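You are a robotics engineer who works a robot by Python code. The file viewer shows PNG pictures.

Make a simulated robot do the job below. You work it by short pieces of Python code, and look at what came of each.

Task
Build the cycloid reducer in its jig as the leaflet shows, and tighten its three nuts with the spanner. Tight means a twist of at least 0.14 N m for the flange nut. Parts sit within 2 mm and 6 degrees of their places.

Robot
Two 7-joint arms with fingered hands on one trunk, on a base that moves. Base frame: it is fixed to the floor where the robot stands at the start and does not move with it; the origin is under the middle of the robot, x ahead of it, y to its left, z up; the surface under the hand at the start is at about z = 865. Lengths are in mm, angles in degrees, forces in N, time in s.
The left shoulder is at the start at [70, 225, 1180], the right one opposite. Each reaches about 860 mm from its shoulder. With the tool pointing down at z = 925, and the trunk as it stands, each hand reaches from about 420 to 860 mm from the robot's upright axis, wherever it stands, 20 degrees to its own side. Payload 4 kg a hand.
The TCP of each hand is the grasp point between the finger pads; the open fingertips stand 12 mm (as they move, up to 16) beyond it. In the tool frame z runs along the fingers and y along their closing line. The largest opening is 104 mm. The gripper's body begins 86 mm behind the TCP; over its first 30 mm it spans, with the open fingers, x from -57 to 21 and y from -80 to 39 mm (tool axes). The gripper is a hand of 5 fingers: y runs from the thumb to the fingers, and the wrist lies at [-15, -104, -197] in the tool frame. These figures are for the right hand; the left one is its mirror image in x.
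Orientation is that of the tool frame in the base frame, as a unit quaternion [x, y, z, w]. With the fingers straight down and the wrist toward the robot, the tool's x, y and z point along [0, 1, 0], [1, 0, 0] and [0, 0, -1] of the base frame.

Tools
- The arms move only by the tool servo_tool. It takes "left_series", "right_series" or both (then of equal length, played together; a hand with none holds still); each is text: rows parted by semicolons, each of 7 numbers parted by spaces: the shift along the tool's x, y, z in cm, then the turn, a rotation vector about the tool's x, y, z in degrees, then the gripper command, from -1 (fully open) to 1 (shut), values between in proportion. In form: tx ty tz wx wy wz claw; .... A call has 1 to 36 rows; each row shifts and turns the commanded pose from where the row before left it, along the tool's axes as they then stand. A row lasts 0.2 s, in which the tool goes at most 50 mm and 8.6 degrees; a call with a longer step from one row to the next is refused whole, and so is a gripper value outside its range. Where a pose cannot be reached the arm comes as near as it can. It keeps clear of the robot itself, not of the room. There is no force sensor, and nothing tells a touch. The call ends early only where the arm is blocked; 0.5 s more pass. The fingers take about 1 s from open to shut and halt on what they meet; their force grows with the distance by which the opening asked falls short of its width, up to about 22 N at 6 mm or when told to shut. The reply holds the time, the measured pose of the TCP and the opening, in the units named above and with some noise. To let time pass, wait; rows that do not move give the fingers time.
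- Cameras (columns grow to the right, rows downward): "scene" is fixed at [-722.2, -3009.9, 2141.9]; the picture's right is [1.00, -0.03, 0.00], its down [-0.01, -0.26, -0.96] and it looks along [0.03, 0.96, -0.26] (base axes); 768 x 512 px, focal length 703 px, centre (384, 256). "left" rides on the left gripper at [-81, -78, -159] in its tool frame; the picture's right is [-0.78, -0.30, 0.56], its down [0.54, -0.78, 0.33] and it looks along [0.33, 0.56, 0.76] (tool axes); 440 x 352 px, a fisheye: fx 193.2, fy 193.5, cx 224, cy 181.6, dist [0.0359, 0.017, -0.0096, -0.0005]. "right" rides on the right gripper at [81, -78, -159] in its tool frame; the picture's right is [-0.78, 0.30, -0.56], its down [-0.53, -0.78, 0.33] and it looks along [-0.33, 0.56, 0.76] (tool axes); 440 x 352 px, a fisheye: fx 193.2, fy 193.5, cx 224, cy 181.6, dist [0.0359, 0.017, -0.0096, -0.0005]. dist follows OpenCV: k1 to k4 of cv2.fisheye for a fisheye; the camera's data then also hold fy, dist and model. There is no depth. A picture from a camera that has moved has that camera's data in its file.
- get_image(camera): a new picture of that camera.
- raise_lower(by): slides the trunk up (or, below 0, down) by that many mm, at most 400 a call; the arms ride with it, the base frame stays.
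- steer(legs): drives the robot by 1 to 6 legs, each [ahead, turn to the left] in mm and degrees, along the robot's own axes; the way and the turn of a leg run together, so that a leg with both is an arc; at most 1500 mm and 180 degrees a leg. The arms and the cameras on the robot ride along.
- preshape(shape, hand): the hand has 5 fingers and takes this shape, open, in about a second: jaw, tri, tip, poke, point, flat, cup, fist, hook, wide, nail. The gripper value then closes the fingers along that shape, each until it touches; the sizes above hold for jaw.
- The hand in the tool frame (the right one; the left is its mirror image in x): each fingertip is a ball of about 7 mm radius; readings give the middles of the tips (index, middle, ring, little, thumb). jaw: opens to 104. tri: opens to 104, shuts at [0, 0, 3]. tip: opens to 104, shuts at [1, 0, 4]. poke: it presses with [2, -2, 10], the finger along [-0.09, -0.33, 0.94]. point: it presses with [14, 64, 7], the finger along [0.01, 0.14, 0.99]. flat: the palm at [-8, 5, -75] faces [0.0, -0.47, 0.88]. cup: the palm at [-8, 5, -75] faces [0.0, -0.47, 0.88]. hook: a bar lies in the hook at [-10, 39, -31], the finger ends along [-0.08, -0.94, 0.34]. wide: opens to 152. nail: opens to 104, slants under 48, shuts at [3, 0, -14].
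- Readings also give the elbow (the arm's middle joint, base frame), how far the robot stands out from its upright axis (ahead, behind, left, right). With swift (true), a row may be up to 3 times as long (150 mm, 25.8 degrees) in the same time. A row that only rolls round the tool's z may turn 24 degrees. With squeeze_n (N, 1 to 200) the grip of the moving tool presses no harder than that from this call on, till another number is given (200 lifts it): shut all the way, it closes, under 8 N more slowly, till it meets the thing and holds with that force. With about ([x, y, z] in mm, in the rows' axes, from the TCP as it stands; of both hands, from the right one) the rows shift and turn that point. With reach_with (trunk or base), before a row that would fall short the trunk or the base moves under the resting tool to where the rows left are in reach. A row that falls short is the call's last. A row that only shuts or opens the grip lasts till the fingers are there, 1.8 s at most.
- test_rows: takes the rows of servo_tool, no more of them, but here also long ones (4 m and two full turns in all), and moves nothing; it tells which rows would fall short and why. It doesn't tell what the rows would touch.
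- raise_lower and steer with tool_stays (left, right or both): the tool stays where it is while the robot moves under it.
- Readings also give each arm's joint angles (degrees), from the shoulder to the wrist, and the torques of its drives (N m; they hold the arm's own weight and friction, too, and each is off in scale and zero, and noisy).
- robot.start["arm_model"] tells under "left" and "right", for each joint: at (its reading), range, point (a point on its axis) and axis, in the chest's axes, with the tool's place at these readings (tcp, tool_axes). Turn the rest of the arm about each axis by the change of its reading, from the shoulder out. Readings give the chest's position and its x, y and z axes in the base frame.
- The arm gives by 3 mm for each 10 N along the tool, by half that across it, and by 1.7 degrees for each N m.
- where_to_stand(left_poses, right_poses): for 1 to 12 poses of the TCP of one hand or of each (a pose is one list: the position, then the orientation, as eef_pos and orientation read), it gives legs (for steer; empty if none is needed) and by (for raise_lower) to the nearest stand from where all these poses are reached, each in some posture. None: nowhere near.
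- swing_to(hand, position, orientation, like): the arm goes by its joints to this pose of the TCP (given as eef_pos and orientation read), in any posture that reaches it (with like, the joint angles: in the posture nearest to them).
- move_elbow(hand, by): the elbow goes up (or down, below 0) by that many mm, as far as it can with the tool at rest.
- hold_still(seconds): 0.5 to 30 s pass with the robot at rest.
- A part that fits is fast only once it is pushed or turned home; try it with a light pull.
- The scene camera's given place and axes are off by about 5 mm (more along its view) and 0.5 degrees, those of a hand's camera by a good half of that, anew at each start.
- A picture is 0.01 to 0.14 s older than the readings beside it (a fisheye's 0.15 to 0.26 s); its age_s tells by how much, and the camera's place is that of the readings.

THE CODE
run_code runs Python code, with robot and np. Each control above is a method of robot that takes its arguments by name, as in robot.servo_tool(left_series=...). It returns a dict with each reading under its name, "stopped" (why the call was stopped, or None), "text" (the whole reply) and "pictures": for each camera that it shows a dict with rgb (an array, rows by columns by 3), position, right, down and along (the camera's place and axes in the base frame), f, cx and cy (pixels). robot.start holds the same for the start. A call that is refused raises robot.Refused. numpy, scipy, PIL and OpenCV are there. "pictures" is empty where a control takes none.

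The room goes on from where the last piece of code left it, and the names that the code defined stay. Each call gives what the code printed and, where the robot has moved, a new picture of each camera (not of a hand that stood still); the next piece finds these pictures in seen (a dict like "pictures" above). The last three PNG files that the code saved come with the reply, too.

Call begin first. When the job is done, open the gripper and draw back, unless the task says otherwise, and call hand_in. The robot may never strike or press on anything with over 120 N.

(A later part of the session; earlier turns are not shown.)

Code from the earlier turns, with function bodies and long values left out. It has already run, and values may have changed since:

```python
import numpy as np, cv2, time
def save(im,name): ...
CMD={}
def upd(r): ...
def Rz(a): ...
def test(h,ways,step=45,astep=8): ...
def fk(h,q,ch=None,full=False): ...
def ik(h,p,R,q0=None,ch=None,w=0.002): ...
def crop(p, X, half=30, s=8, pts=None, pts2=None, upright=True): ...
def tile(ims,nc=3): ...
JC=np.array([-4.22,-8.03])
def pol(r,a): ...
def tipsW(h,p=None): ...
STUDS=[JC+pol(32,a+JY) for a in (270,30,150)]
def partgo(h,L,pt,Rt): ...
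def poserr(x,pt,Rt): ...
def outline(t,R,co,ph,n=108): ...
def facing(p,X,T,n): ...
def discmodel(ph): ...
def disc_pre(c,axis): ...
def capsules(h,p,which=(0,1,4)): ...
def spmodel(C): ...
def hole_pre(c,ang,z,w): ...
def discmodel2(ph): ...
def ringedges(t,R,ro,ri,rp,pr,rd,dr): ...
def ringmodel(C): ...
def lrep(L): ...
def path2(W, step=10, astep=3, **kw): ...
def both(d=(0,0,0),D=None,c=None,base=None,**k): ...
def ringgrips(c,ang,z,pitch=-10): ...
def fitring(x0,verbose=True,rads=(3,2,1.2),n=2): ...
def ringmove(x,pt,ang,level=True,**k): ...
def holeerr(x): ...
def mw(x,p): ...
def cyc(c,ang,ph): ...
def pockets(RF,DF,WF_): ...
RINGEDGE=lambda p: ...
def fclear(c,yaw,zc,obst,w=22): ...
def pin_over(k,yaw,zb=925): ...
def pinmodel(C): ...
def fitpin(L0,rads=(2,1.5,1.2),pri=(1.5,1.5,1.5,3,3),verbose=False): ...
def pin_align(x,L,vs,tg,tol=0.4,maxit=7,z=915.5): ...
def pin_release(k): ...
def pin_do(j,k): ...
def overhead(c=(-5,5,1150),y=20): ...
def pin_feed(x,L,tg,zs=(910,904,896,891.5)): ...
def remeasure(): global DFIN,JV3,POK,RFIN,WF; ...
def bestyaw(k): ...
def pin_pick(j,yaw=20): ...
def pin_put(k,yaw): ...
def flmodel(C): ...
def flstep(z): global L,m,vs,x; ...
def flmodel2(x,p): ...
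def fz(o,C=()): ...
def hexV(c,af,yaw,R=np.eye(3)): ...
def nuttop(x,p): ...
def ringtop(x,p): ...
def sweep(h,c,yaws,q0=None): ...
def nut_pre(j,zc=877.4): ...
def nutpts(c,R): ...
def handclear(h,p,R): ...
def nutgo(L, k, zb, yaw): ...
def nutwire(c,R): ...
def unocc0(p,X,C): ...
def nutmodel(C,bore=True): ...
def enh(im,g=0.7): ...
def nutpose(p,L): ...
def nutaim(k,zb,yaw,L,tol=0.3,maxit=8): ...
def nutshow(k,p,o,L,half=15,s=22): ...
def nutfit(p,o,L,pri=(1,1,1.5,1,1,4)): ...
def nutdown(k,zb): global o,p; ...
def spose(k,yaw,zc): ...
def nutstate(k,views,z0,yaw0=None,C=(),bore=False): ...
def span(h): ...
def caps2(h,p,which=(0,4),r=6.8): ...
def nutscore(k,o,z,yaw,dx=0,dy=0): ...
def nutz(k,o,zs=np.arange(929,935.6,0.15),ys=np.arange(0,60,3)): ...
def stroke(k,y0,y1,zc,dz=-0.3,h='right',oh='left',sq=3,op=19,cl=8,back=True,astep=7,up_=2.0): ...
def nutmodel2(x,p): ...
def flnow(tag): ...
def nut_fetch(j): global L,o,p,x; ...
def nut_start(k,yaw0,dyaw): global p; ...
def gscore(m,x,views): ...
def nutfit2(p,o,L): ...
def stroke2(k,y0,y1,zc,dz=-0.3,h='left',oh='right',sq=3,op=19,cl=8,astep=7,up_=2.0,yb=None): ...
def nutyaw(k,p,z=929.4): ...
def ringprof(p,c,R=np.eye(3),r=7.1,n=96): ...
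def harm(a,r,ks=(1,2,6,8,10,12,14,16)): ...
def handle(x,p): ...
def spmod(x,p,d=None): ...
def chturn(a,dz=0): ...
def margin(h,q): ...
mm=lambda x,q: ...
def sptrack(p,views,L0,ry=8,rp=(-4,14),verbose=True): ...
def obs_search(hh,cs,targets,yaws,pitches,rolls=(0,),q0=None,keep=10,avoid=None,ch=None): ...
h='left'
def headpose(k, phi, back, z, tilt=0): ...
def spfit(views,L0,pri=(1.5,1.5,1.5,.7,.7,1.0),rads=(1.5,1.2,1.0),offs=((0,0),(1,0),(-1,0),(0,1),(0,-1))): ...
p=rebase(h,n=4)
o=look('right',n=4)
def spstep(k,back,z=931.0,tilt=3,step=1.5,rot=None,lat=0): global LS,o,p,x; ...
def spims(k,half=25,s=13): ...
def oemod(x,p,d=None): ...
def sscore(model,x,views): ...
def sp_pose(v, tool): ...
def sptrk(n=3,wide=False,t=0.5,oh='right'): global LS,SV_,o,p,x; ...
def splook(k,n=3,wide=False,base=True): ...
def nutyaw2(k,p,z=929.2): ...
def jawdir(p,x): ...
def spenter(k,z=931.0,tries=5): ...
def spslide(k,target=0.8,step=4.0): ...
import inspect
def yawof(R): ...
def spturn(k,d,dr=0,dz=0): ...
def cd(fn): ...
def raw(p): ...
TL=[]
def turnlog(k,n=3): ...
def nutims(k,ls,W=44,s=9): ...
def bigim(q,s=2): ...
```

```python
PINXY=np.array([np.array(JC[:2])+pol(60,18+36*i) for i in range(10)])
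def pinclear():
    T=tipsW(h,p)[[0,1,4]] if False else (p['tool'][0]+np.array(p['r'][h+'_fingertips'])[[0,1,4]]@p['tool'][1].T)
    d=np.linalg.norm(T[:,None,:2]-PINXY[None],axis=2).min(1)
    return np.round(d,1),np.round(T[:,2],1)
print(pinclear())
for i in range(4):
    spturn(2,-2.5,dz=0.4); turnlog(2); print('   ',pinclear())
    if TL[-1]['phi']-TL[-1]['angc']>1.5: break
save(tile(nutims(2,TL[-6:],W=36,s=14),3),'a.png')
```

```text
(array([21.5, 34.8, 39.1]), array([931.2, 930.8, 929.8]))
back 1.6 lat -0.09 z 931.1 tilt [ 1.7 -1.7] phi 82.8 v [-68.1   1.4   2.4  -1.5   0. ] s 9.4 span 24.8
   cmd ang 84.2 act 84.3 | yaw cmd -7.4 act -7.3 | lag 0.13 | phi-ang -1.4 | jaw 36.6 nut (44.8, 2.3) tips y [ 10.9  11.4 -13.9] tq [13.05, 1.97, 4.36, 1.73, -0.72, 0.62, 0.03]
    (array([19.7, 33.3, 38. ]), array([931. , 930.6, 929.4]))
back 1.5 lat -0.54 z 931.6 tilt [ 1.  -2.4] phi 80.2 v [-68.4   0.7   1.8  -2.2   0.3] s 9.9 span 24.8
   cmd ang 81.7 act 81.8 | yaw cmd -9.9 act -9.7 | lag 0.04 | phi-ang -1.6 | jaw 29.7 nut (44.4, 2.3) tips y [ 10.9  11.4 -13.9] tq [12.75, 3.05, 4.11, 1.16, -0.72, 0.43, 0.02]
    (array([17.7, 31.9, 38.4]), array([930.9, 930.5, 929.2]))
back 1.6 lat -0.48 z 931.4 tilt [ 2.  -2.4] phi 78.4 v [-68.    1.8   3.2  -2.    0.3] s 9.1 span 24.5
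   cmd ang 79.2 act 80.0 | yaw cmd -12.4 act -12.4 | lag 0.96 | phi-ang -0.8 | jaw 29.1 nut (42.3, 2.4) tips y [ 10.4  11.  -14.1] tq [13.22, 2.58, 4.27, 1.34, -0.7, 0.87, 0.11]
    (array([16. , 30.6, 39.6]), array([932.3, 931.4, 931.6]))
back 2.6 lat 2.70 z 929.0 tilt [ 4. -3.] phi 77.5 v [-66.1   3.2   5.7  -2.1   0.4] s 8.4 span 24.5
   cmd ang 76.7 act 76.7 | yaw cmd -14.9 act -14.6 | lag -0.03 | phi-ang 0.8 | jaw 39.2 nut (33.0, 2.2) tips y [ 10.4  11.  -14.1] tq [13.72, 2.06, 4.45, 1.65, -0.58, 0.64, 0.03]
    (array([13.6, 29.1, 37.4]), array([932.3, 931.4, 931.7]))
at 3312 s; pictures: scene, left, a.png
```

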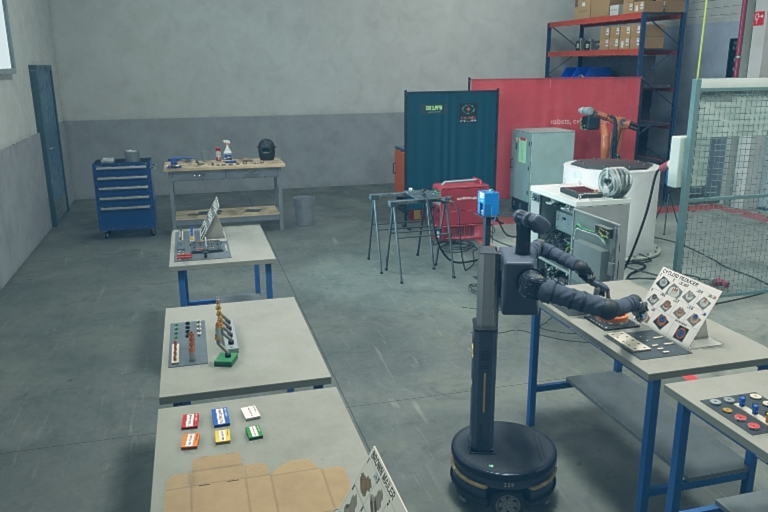

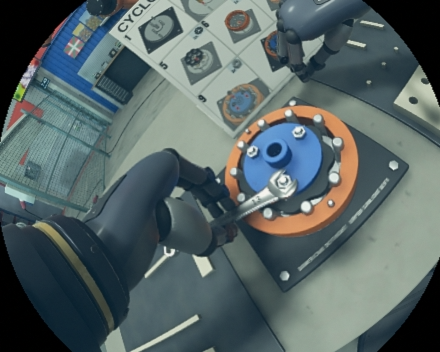

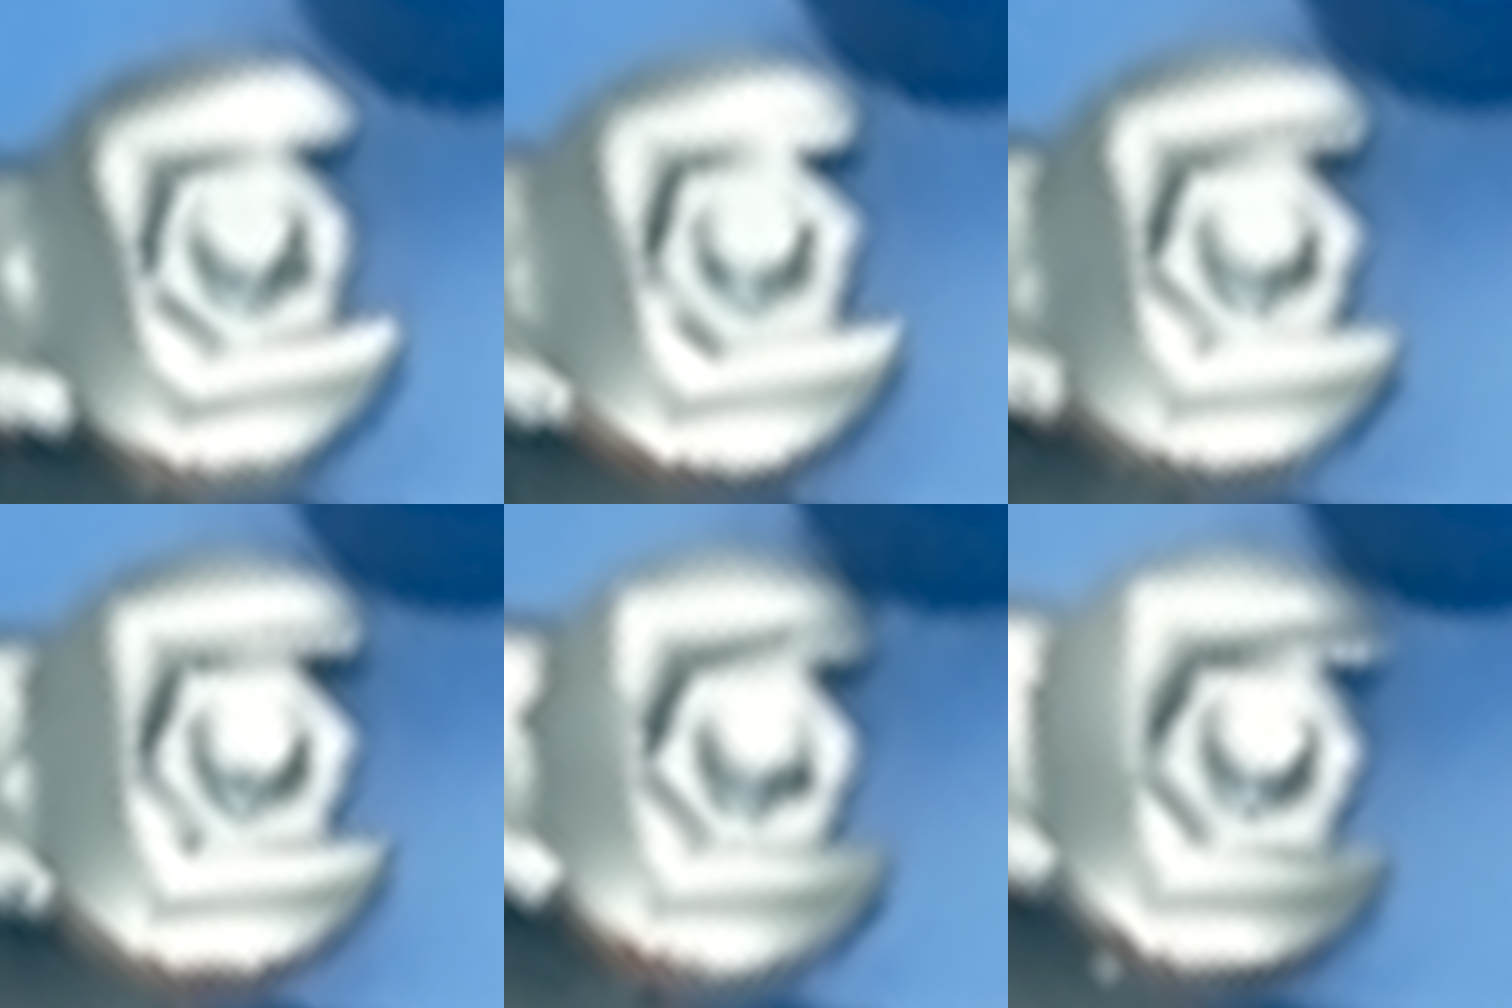

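```python
SV_=TL[-2]['v'].copy()
c,Rc=CMD[h]; S=np.r_[STUDS[2],0]
print(test(h,[(S+Rz(-d)@(c-S),Rz(-d)@Rc) for d in (10,20,30)]) )
print(p['r']['left_joint angles'])
for i in range(3):
    spturn(2,-3,dz=0.5); SV_=np.array([-68.2,1.3,3.2,-1.5,0.2]); turnlog(2); print('   ',pinclear())
    if TL[-1]['lag']>1.5: break
save(tile(nutims(2,TL[-3:],W=36,s=14)+[bigim(o,3)[0:504,600:1104]],2),'a.png')
```

```text
every row is in reach
left fingertips at the last pose, as now bent (base frame): [[523.0, 372.0, 932.0], [532.0, 387.0, 931.0], [523.0, 410.0, 998.0], [528.0, 421.0, 1003.0], [506.0, 393.0, 931.0]]
[84.3, 68.2, -94.4, 126.5, 44.4, -68.4, 72.5]
back 1.7 lat 1.36 z 930.8 tilt [ 2.4 -3.3] phi 74.3 v [-66.8   3.3   4.   -2.5   0.5] s 8.5 span 24.5
   cmd ang 73.7 act 74.4 | yaw cmd -17.9 act -17.9 | lag 0.75 | phi-ang 0.6 | jaw 33.0 nut (32.2, 2.4) tips y [ 10.4  11.  -14.1] tq [13.28, 1.61, 4.44, 1.6, -0.47, 0.93, 0.08]
    (array([11.6, 27.5, 35.2]), array([932.6, 931.7, 932. ]))
back 2.9 lat -0.71 z 934.8 tilt [ 0.6 -0.7] phi 69.8 v [-66.2   1.4   1.1  -0.4   0.4] s 7.9 span 24.5
   cmd ang 70.7 act 71.7 | yaw cmd -20.9 act -20.7 | lag 1.20 | phi-ang -0.9 | jaw 32.7 nut (29.0, 1.9) tips y [ 10.4  11.  -14.1] tq [12.97, 1.68, 4.48, 1.33, -0.54, 0.99, 0.09]
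    (array([10.3, 26.7, 33. ]), array([933.7, 932.9, 933.2]))
back 2.9 lat -0.04 z 934.4 tilt [ 0.9 -0.8] phi 68.1 v [-65.9   2.5   1.5  -0.4   0.7] s 8.6 span 24.5
   cmd ang 67.7 act 69.2 | yaw cmd -23.9 act -23.6 | lag 1.77 | phi-ang 0.3 | jaw 25.7 nut (27.9, 2.2) tips y [ 10.4  10.3 -14.1] tq [13.13, 2.1, 4.7, 1.53, -0.51, 1.01, 0.12]
    (array([ 9.3, 26.4, 30.9]), array([933.7, 933.9, 933.2]))
at 3316 s; pictures: scene, left, a.png
```

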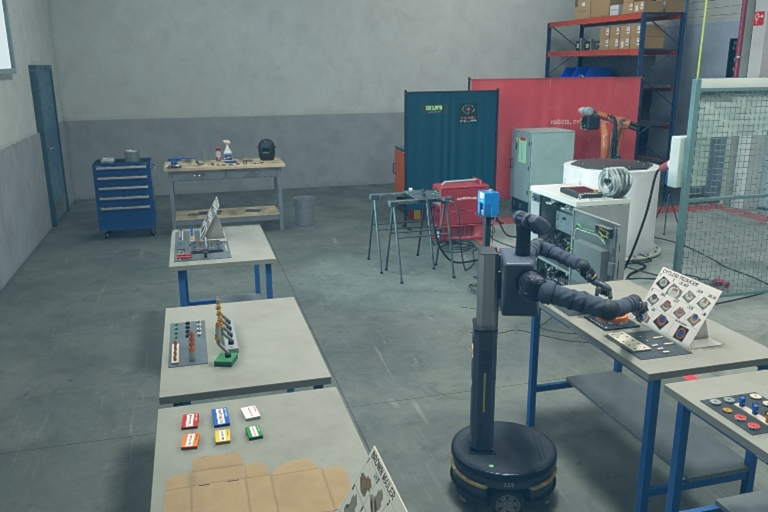

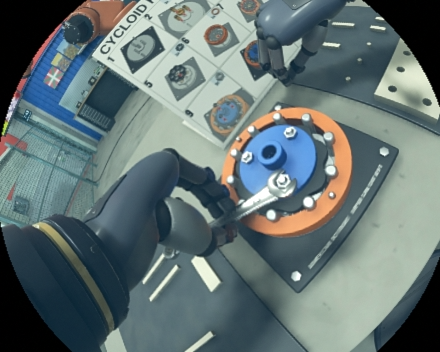

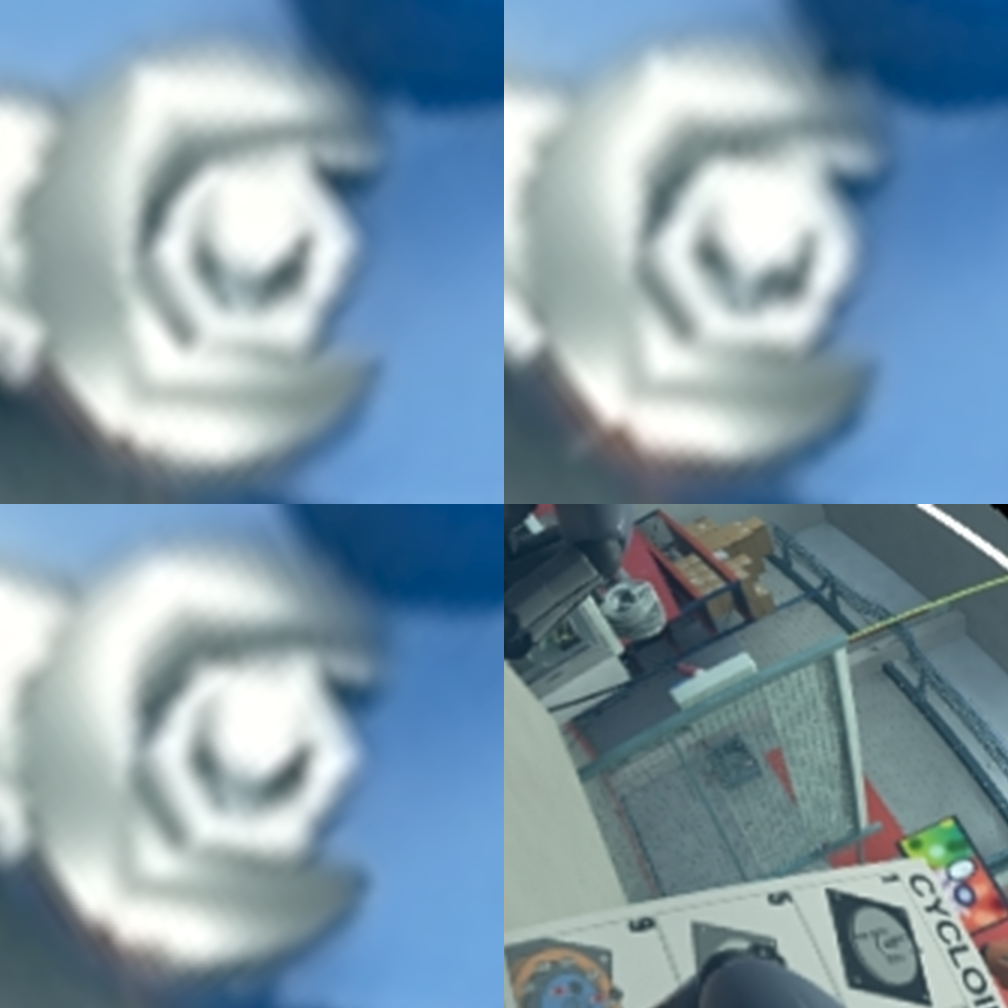

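```python
X0=np.r_[np.array(STUDS[2])+pol(8,75),928]
save(tile([enh(crop(L['o'],X0,22,11)) for L in [TL[0],TL[10]]+TL[-4:]],3),'a.png')
save(tile([enh(crop(L['p'],X0,22,11)) for L in [TL[0],TL[10]]+TL[-4:]],3),'b.png')
```

```text
at 3316 s; pictures: a.png, b.png
```

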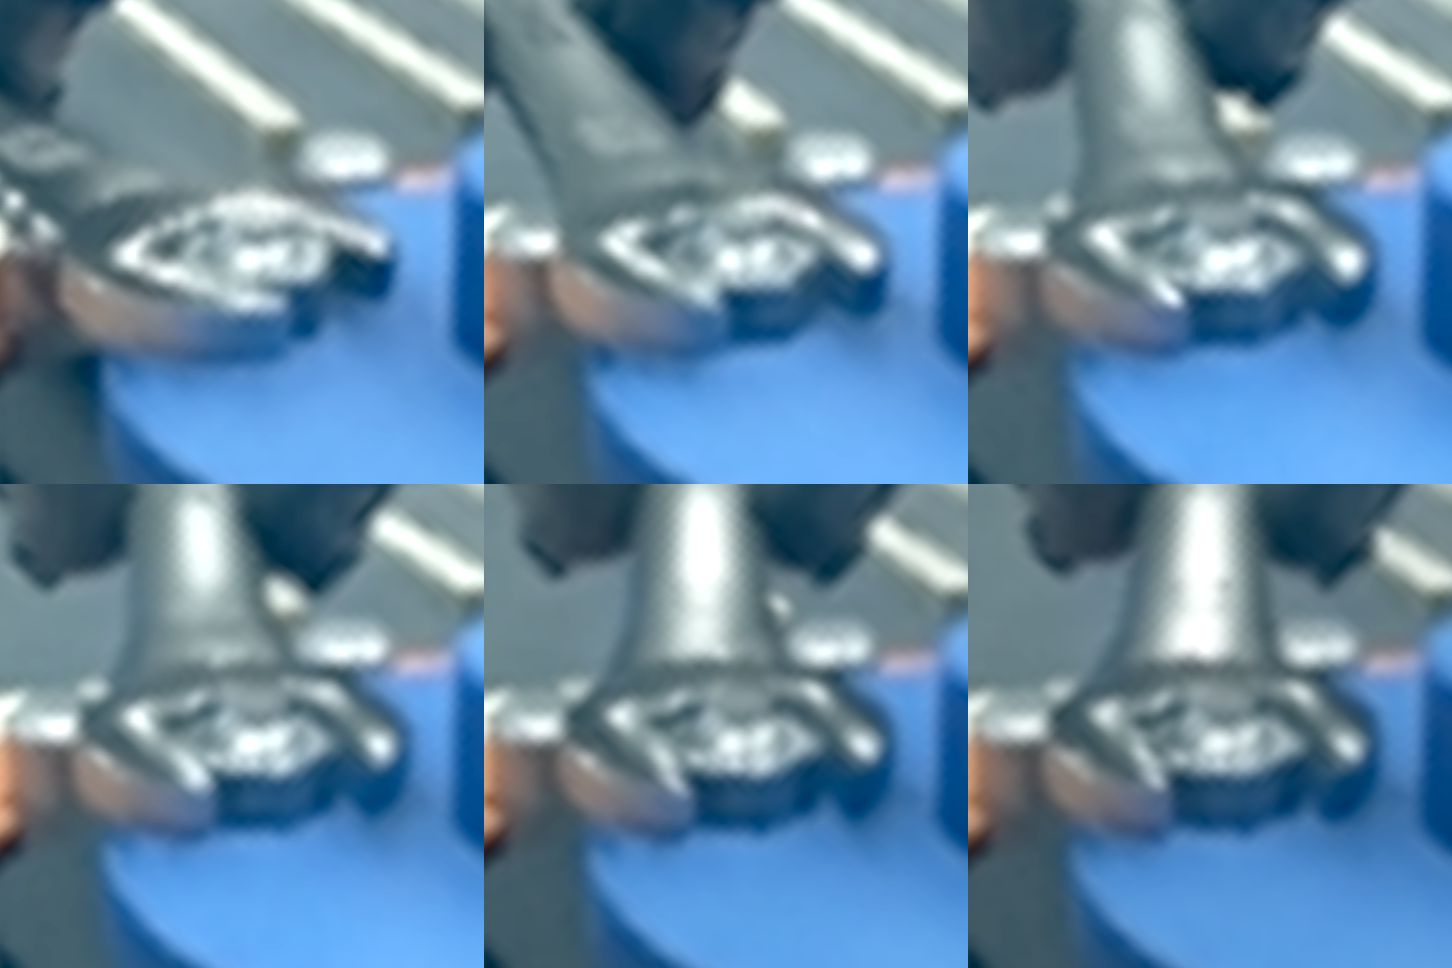

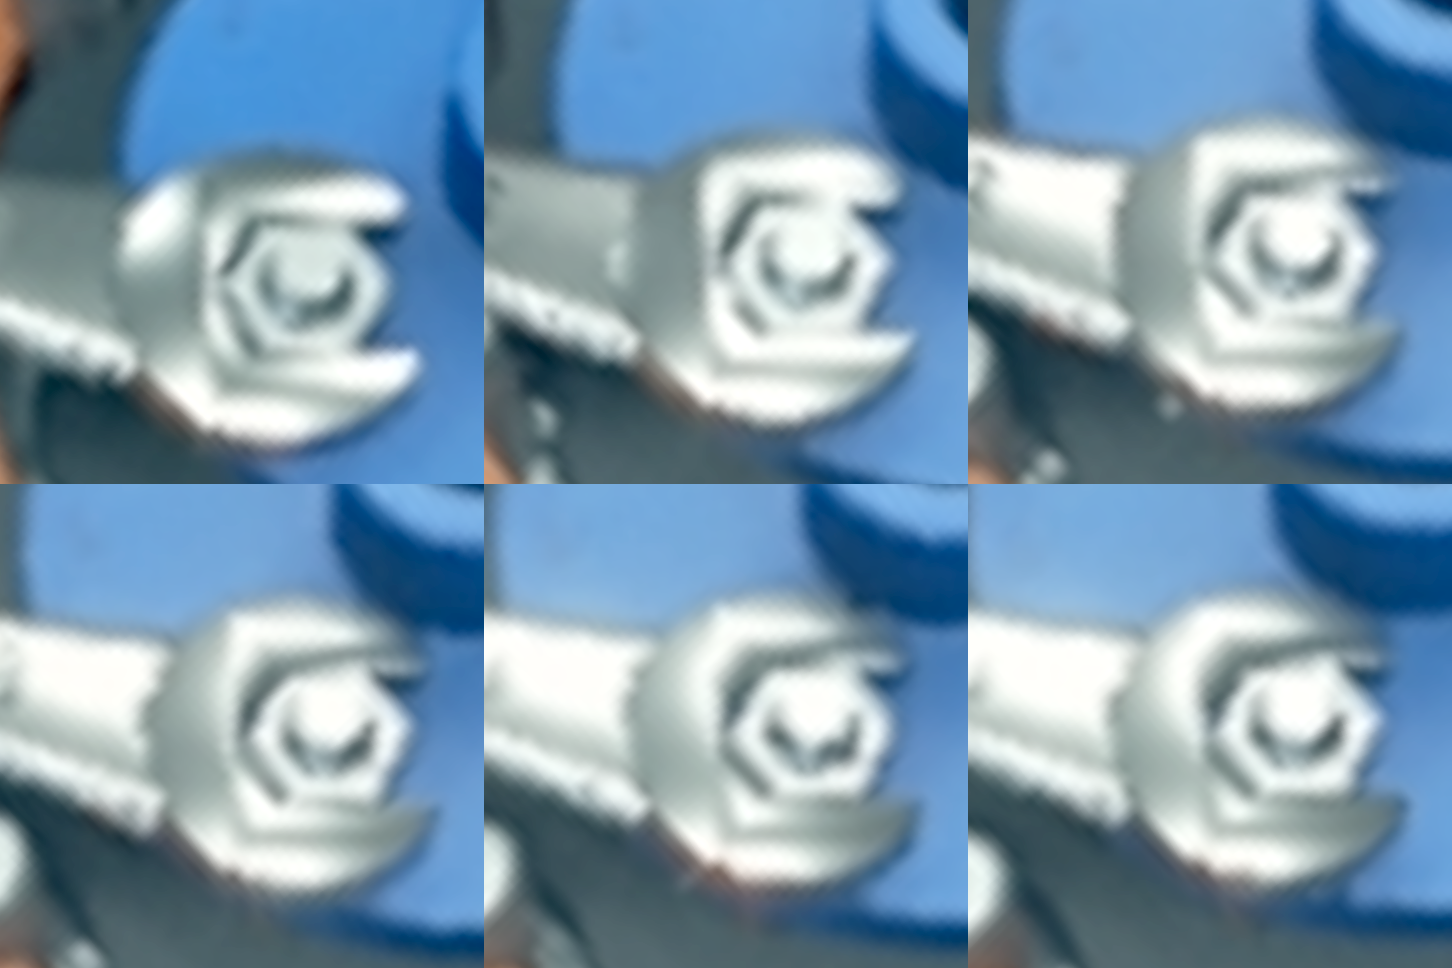

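```python
import cv2
def fixcrop(q,s=6,box=(195,165,305,255)):
    im=q['rgb'][box[1]:box[3],box[0]:box[2]]; im=cv2.resize(im,None,fx=s,fy=s,interpolation=cv2.INTER_CUBIC).copy()
    im[::60,:,0]=255; im[:,::60,0]=255
    return im
save(tile([fixcrop(L['p']) for L in [TL[0],TL[6],TL[10],TL[-4],TL[-2],TL[-1]]],3),'a.png')
for L in TL:
    a,R=L['p']['tool']; print('%.1f %.1f'%(L['angc'],L['anga']),np.round(R.T@(np.r_[STUDS[2],929.3]-a),1),np.round(a-L['p']['cmd'][0],1),np.round(L['tq'],2))
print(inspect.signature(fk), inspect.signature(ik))
```

```text
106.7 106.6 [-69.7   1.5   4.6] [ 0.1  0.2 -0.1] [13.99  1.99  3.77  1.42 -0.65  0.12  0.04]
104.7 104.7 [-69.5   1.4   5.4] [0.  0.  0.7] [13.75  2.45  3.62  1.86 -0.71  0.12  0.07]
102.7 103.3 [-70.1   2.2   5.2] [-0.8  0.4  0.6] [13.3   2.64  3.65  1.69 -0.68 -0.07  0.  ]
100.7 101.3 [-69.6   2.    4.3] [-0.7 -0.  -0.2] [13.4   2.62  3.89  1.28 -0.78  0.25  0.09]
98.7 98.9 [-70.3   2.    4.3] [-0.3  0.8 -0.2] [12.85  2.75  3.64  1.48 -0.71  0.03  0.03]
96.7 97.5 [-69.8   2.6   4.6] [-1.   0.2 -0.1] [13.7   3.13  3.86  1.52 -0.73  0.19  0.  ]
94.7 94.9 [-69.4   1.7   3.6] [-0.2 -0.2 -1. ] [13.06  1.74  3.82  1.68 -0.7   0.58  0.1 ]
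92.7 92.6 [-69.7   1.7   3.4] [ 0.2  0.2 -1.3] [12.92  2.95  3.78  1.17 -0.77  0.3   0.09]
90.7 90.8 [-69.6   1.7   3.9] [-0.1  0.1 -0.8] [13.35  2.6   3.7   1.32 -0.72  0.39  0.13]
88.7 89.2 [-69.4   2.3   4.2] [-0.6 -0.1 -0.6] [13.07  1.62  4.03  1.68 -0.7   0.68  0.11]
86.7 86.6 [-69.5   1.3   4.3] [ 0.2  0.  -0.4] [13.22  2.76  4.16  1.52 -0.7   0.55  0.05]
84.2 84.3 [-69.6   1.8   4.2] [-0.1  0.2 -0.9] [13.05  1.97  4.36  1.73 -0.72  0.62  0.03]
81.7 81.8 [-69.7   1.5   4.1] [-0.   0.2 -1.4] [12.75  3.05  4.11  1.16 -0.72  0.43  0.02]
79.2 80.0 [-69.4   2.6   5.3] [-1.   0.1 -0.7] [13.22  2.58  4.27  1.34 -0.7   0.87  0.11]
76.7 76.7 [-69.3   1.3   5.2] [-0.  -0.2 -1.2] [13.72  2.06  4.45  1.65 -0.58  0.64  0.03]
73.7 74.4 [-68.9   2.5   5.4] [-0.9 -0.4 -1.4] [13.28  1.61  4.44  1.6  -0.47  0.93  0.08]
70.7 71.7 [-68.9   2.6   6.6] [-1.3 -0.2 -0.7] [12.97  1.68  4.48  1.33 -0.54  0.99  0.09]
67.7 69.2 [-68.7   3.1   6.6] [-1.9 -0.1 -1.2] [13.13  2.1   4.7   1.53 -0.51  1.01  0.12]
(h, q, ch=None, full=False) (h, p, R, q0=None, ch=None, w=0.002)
at 3316 s; pictures: a.png
```

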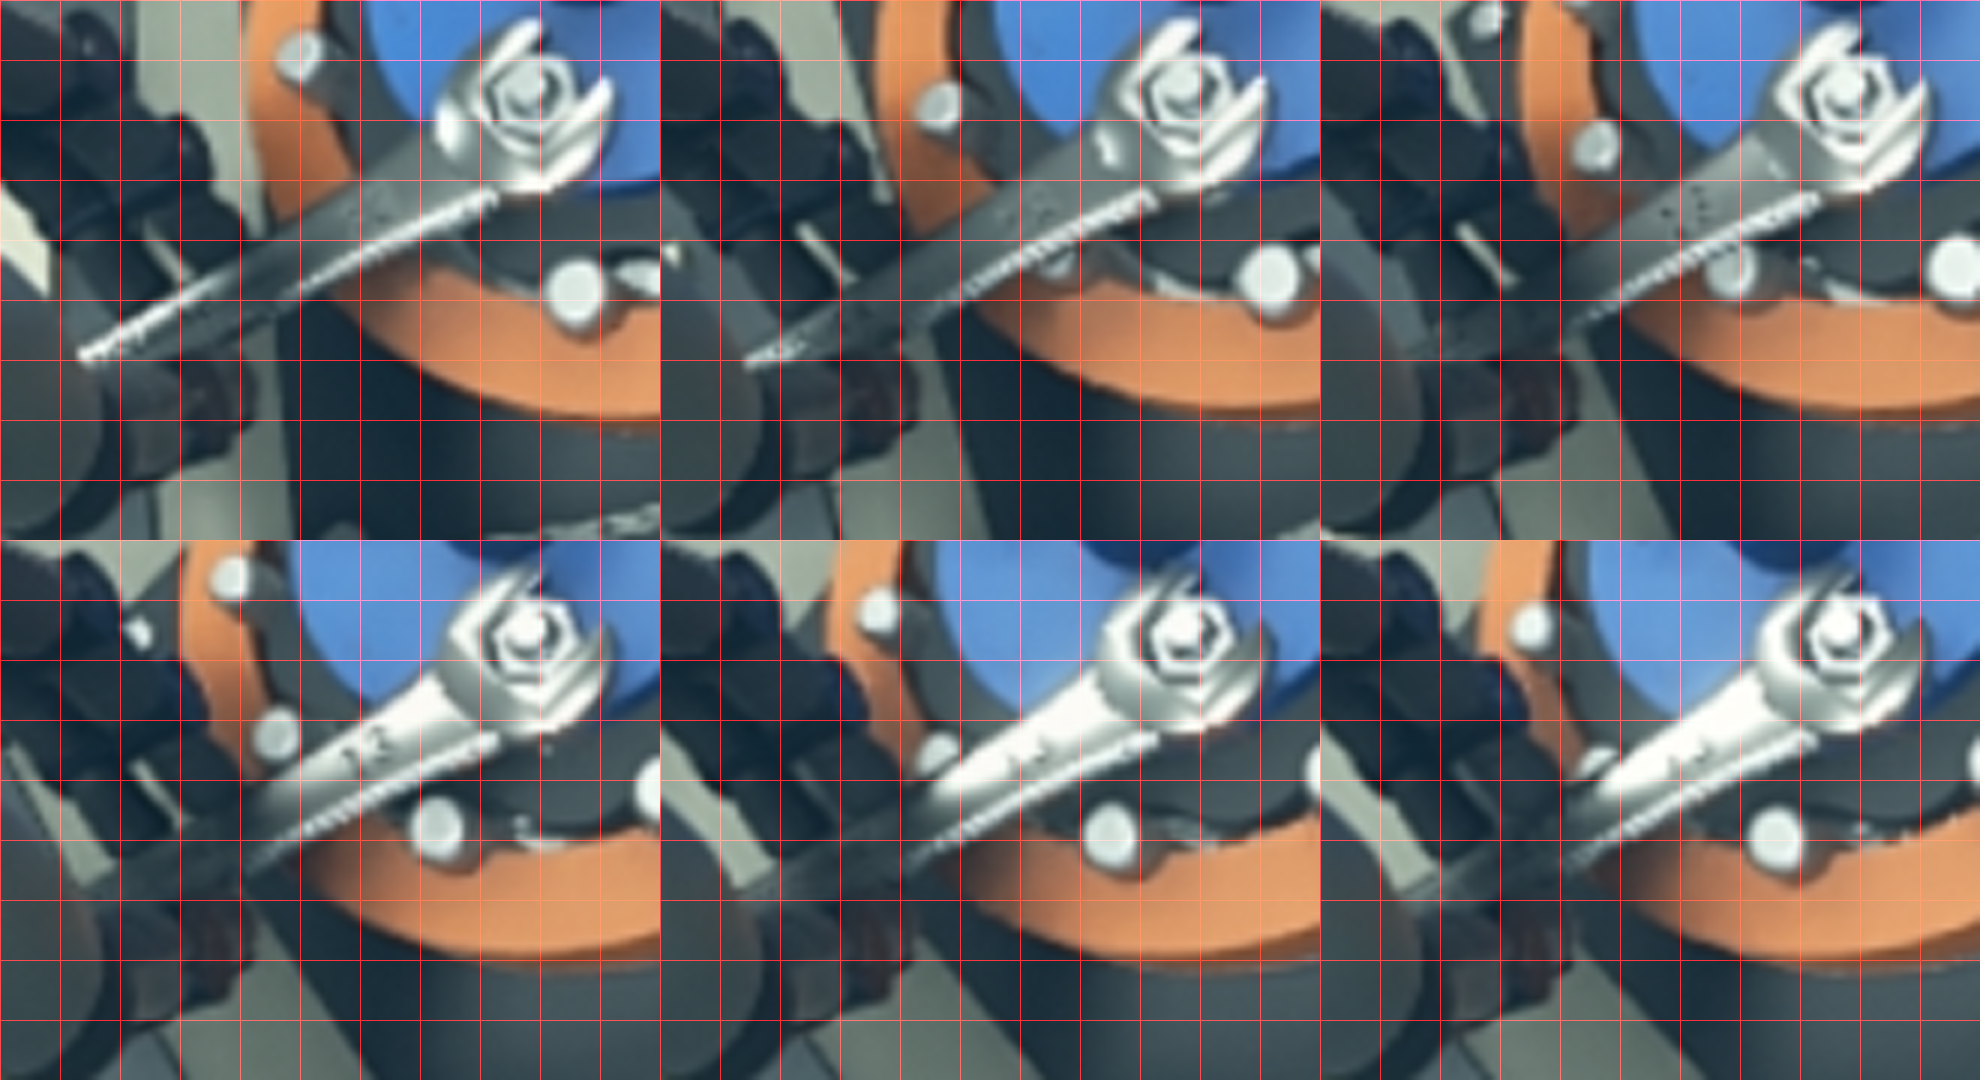

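```python
cd(fk)
AM=robot.start['arm_model'][h]; print(AM)
```

```text
fk ('h', 'q', 'ch', 'full') (None, False) 
25: RESUME 
26: LGLOBAL(AM) LFAST(h) BSUBSCR SFAST(m) LGLOBAL(np) LATTR(eye + NULL|self) LCONST(3) CALL SFAST(R) LGLOBAL(np) LATTR(zeros + NULL|self) LCONST(3) CALL SFAST(t) BUILD_LIST SFAST(pts) BUILD_LIST SFAST(axs) 
27: LGLOBAL(range + NULL) LCONST(7) CALL GET_ITER FOR_ITER(to L2) SFAST(i) 
28: LGLOBAL(np) LATTR(array + NULL|self) LFAST(m) LCONST('axis') BSUBSCR LFAST(i) BSUBSCR CALL SFAST_LFAST(a, a) LGLOBAL(np) LATTR(linalg) LATTR(norm + NULL|self) LFAST(a) CALL BOP(/) SFAST(a) LGLOBAL(np) LATTR(array + NULL|self) LFAST(m) LCONST('point') BSUBSCR LFAST(i) BSUBSCR CALL SFAST(o) 
29: LFAST(pts) LATTR(append + NULL|self) LFAST_LFAST(R, o) BOP(@) LFAST(t) BOP(+) CALL POP_TOP LFAST(axs) LATTR(append + NULL|self) LFAST_LFAST(R, a) BOP(@) CALL POP_TOP 
30: LGLOBAL(Rot) LATTR(from_rotvec + NULL|self) LFAST(a) LGLOBAL(np) LATTR(radians + NULL|self) LFAST_LFAST(q, i) BSUBSCR LFAST(m) LCONST('at') BSUBSCR LFAST(i) BSUBSCR BOP(-) CALL BOP(*) CALL LATTR(as_matrix + NULL|self) CALL SFAST(Ri) 
31: LFAST_LFAST(t, R) LFAST_LFAST(o, Ri) LFAST(o) BOP(@) BOP(-) BOP(@) BOP(+) SFAST_LFAST(t, R) LFAST(Ri) BOP(@) SFAST(R) JUMP_BACKWARD(to L1) 
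27: END_FOR POP_TOP 
32: LFAST(ch) COPY TO_BOOL POP_JUMP_IF_TRUE(to L3) POP_TOP LGLOBAL(chest + NULL) CALL UNPACK_SEQUENCE SFAST_SFAST(cp, cR) 
33: LFAST_LFAST(cp, cR) LFAST(R) LGLOBAL(np) LATTR(array + NULL|self) LFAST(m) LCONST('tcp') BSUBSCR CALL BOP(@) LFAST(t) BOP(+) BOP(@) BOP(+) SFAST_LFAST(p, cR) LFAST(R) BOP(@) LGLOBAL(np) LATTR(array + NULL|self) LFAST(m) LCONST('tool_axes') BSUBSCR CALL LATTR(T) BOP(@) SFAST(Rt) 
34: LFAST(full) TO_BOOL POP_JUMP_IF_FALSE(to L4) LFAST(p) LFAST(Rt) LGLOBAL(np) LATTR(array + NULL|self) LFAST(pts) CALL LFAST(cR) LATTR(T) BOP(@) LFAST(cp) BOP(+) LGLOBAL(np) LATTR(array + NULL|self) LFAST(axs) CALL LFAST(cR) LATTR(T) BOP(@) BUILD_TUPLE RETURN_VALUE 
35: LFAST(p) LFAST(Rt) BUILD_TUPLE RETURN_VALUE 
{'at': [-6.34, 73.21, 64.96, 119.97, 89.29, -113.55, 15.93], 'range': [[-66.0, 170.0], [-23.0, 147.0], [-147.0, 147.0], [2.0, 144.0], [-164.0, 164.0], [-115.0, 115.0], [-172.0, 172.0]], 'point': [[69.8, 154.7, 0.1], [69.8, 224.7, 0.1], [66.7, 319.5, -28.3], [69.6, 545.9, -78.2], [120.2, 540.1, 9.2], [217.8, 487.1, 188.4], [250.9, 487.0, 144.5]], 'axis': [[0.0, -1.0, -0.0002], [0.9939, 0.0, -0.1103], [0.0319, -0.9574, 0.2869], [0.8558, -0.1221, -0.5027], [-0.4632, 0.2517, -0.8497], [-0.2197, -0.9615, -0.165], [-0.6019, 0.0005, 0.7985]], 'slides': [False, False, False, False, False, False, False], 'tcp': [322.3, 472.0, -8.9], 'tool_axes': [[0.0006, 1.0, -0.0002], [1.0, -0.0006, 0.0001], [0.0001, -0.0002, -1.0]]}
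at 3316 s; pictures: none, as the robot has not moved
```

```python
AM=robot.start['arm_model']
def jac(q,hh=None):
    pp,Rt,pts,axs=fk(hh or h,q,full=True)
    Jv=np.cross(axs,pp-pts)@Rt/1000; Jw=axs@Rt   # tool frame
    return Jv,Jw
def wristM(q,tq):
    Jv,Jw=jac(q); return np.linalg.solve(Jw[4:],np.array(tq)[4:])
for L in TL:
    q_=L['p']['r'][h+'_joint angles']; Jv_,Jw_=jac(q_)
    print('%.1f'%L['angc'],q_,np.round(wristM(q_,L['tq']),2),'dtau/dFy',np.round(Jv_[:,1],3))
```

```text
106.7 [84.0, 57.6, -94.9, 131.1, 43.4, -97.6, 107.1] [-0.59 -0.27  0.15] dtau/dFy [ 0.223  0.211  0.125 -0.336 -0.186 -0.067  0.012]
104.7 [84.2, 58.4, -94.9, 131.0, 43.2, -96.0, 105.0] [-0.65 -0.28  0.12] dtau/dFy [ 0.226  0.199  0.133 -0.338 -0.188 -0.06   0.012]
102.7 [84.2, 59.4, -94.9, 131.2, 42.8, -94.2, 102.7] [-0.68 -0.07  0.05] dtau/dFy [ 0.23   0.185  0.144 -0.339 -0.191 -0.052  0.012]
100.7 [84.2, 60.1, -95.0, 130.9, 42.5, -92.4, 100.6] [-0.72 -0.36  0.16] dtau/dFy [ 0.234  0.173  0.152 -0.34  -0.193 -0.045  0.012]
98.7 [84.2, 61.3, -95.0, 130.8, 42.2, -90.0, 97.8] [-0.7  -0.12  0.05] dtau/dFy [ 0.239  0.156  0.164 -0.34  -0.194 -0.036  0.012]
96.7 [84.1, 62.0, -95.1, 131.0, 41.4, -88.2, 96.1] [-0.71 -0.21  0.16] dtau/dFy [ 0.245  0.143  0.175 -0.339 -0.195 -0.03   0.012]
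94.7 [84.1, 62.7, -95.1, 130.5, 41.3, -86.3, 93.9] [-0.67 -0.56  0.3 ] dtau/dFy [ 0.248  0.13   0.183 -0.337 -0.195 -0.022  0.012]
92.7 [84.0, 63.7, -95.1, 130.2, 41.3, -83.8, 91.3] [-0.78 -0.31  0.12] dtau/dFy [ 0.252  0.113  0.193 -0.334 -0.195 -0.013  0.012]
90.7 [84.1, 64.3, -94.9, 129.8, 41.5, -82.1, 89.2] [-0.75 -0.38  0.12] dtau/dFy [ 0.254  0.101  0.199 -0.331 -0.194 -0.006  0.012]
88.7 [84.1, 65.0, -94.8, 129.6, 41.7, -80.1, 86.9] [-0.77 -0.58  0.3 ] dtau/dFy [ 0.256  0.085  0.206 -0.326 -0.192  0.002  0.012]
86.7 [84.2, 65.6, -94.8, 129.0, 42.1, -78.1, 84.4] [-0.78 -0.41  0.25] dtau/dFy [ 0.257  0.07   0.212 -0.32  -0.191  0.01   0.012]
84.2 [84.2, 66.4, -94.7, 128.4, 42.6, -75.5, 81.4] [-0.84 -0.42  0.28] dtau/dFy [ 0.259  0.05   0.219 -0.312 -0.187  0.021  0.012]
81.7 [84.2, 67.1, -94.6, 127.7, 43.1, -73.1, 78.5] [-0.83 -0.23  0.15] dtau/dFy [ 0.262  0.032  0.226 -0.303 -0.183  0.031  0.012]
79.2 [84.2, 67.8, -94.5, 127.4, 43.5, -70.6, 75.5] [-0.97 -0.58  0.3 ] dtau/dFy [ 0.265  0.011  0.234 -0.292 -0.178  0.041  0.012]
76.7 [84.3, 68.2, -94.4, 126.5, 44.4, -68.4, 72.5] [-0.8  -0.35  0.23] dtau/dFy [ 0.265 -0.008  0.238 -0.281 -0.173  0.051  0.012]
73.7 [88.7, 68.8, -98.1, 125.8, 46.8, -65.0, 69.0] [-0.85 -0.58  0.34] dtau/dFy [ 0.26  -0.034  0.24  -0.271 -0.165  0.062  0.012]
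70.7 [88.8, 69.2, -98.0, 124.8, 48.3, -62.6, 65.2] [-1.01 -0.55  0.3 ] dtau/dFy [ 0.259 -0.056  0.244 -0.256 -0.157  0.075  0.012]
67.7 [88.9, 69.5, -98.0, 123.7, 50.0, -60.1, 61.2] [-1.06 -0.53  0.25] dtau/dFy [ 0.258 -0.078  0.247 -0.239 -0.148  0.087  0.012]
at 3316 s; pictures: none, as the robot has not moved
```

```python
def tqread(n=4):
    T_=[];Q_=[];F_=[]
    for i in range(n):
        r_=robot.hold_still(seconds=0.5); upd(r_); T_.append(r_[h+'_joint torques']); Q_.append(r_[h+'_joint angles']); F_.append(r_[h+'_fingertips'])
    return np.mean(Q_,0),np.mean(T_,0),np.mean(F_,0)
def cang(k): 
    d_=CMD[h][0][:2]-np.array(STUDS[k]); return np.degrees(np.arctan2(d_[1],d_[0]))
RL=[]
def rlog(k,n=3):
    q_,t_,f_=tqread(n); M_=wristM(q_,t_); RL.append((cang(k),q_,t_,f_,M_))
    print('ang %.1f M'%cang(k),np.round(M_,2),'tq',np.round(t_,2),'tips y',np.round(f_[[0,1,4],1],1)); return M_
rlog(2)
spturn(2,10,dz=-1.0); rlog(2)
for i in range(6):
    spturn(2,-2); rlog(2)
SV_=np.array([-68.2,1.3,3.2,-1.5,0.2]); turnlog(2)
save(tile(nutims(2,TL[-2:],W=36,s=14)+[enh(crop(L['o'],X0,22,11)) for L in TL[-2:]],2),'a.png')
```

```text
ang 67.7 M [-1.04 -0.56  0.35] tq [13.08  1.63  4.61  1.36 -0.49  1.07  0.05] tips y [ 11.   10.5 -14.1]
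ang 77.7 M [-0.55 -0.49  0.31] tq [12.75  2.08  3.94  1.96 -0.32  0.71  0.05] tips y [ 12.3  11.9 -13.7]
ang 75.7 M [-0.74 -0.4   0.3 ] tq [12.79  2.14  4.18  1.62 -0.49  0.71  0.  ] tips y [ 10.9  11.2 -13.7]
ang 73.7 M [-0.84 -0.69  0.36] tq [12.71  1.62  4.18  1.8  -0.4   1.03  0.13] tips y [ 10.5  11.2 -13.7]
ang 71.7 M [-0.8  -0.64  0.39] tq [12.8   1.46  4.11  1.73 -0.35  1.01  0.07] tips y [ 10.5  10.3 -14. ]
ang 69.7 M [-1.06 -0.62  0.39] tq [13.09  1.37  4.36  1.45 -0.51  1.13  0.06] tips y [ 10.9  10.3 -14. ]
ang 67.7 M [-0.88 -0.29  0.25] tq [13.37  2.34  4.38  1.09 -0.51  0.77 -0.02] tips y [ 11.1  10.3 -13.9]
ang 65.7 M [-1.06 -0.59  0.36] tq [13.04  1.5   4.32  1.42 -0.42  1.14  0.07] tips y [ 11.1  10.1 -13.9]
back 3.2 lat -0.24 z 934.2 tilt [ 0.7 -1.5] phi 65.1 v [-65.9   1.8   1.9  -1.1   0.2] s 7.4 span 25.0
   cmd ang 65.7 act 66.9 | yaw cmd -25.9 act -25.5 | lag 1.46 | phi-ang -0.6 | jaw 28.1 nut (25.6, 2.1) tips y [ 11.1  10.1 -13.9] tq [13.06, 1.56, 4.34, 1.36, -0.41, 1.18, 0.07]
at 3336 s; pictures: scene, a.png
```

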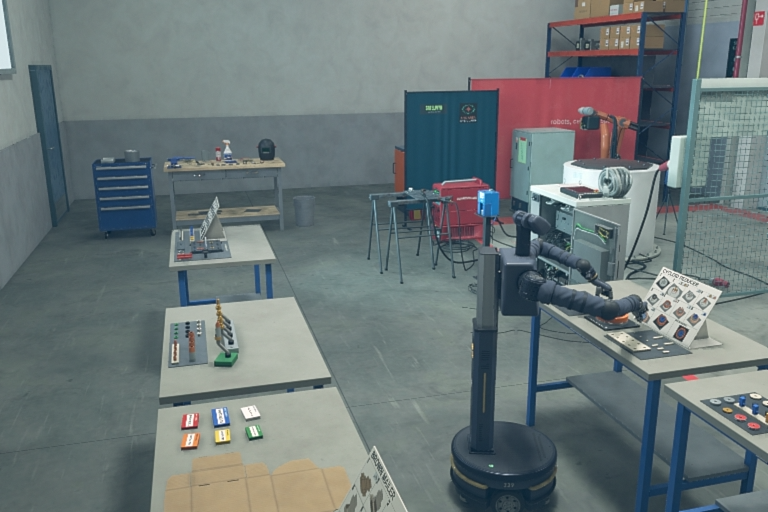

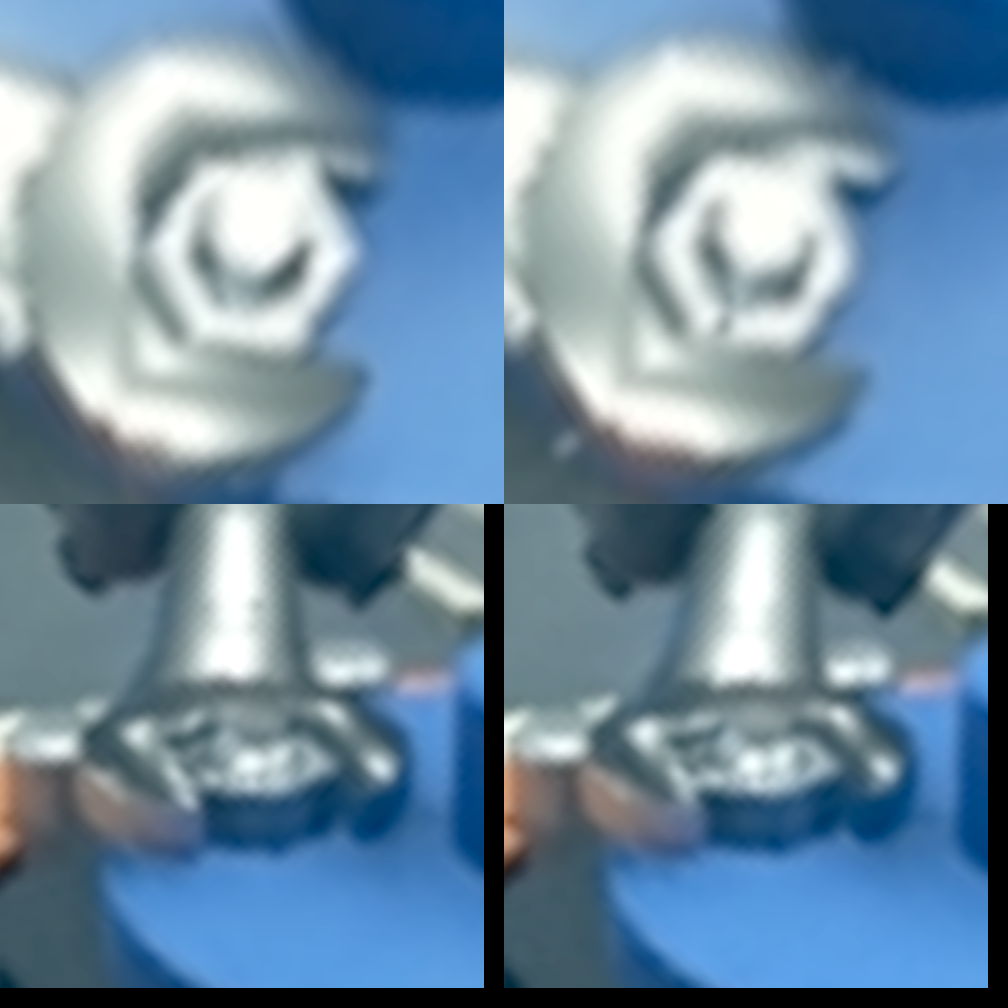

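```python
c,Rc=CMD[h]; S=np.r_[STUDS[2],0]
test(h,[(S+Rz(-d)@(c-S),Rz(-d)@Rc) for d in (10,20,30)])
for i in range(5):
    spturn(2,-3); M_=rlog(2,2)
    if M_[0]<-1.9: break
SV_=np.array([-68.2,1.3,3.2,-1.5,0.2]); turnlog(2); print(pinclear())
save(tile(nutims(2,TL[-2:],W=36,s=14)+[enh(crop(L['o'],X0,22,11)) for L in TL[-2:]],2),'a.png')
```

```text
ang 62.7 M [-1.13 -0.61  0.41] tq [13.19  1.61  4.6   1.5  -0.37  1.26  0.03] tips y [ 11.1  10.1 -14.3]
ang 59.7 M [-1.12 -0.57  0.34] tq [13.07  1.34  4.48  1.3  -0.28  1.24  0.07] tips y [ 11.1  10.2 -13.6]
ang 56.7 M [-1.13 -0.55  0.39] tq [13.27  1.18  4.46  1.48 -0.22  1.28  0.02] tips y [ 11.1  10.1 -13.6]
ang 53.7 M [-1.27 -0.46  0.28] tq [13.27  1.63  4.61  1.23 -0.26  1.33  0.05] tips y [ 11.1  10.  -13.6]
ang 50.7 M [-1.4  -0.54  0.29] tq [13.9   0.96  4.83  1.5  -0.16  1.5   0.09] tips y [ 11.1  10.  -13.6]
back 3.7 lat 1.03 z 933.3 tilt [-0.2 -1.3] phi 50.4 v [-65.    2.5   1.4  -1.1   0. ] s 8.1 span 24.7
   cmd ang 50.7 act 51.5 | yaw cmd -40.9 act -40.7 | lag 0.87 | phi-ang -0.4 | jaw 6.2 nut (8.8, 2.0) tips y [ 11.1  10.  -13.6] tq [13.4, 1.12, 4.47, 1.31, -0.12, 1.54, 0.06]
(array([18. , 22.2, 19.5]), array([931.4, 930.9, 931. ]))
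at 3346 s; pictures: scene, left, a.png
```

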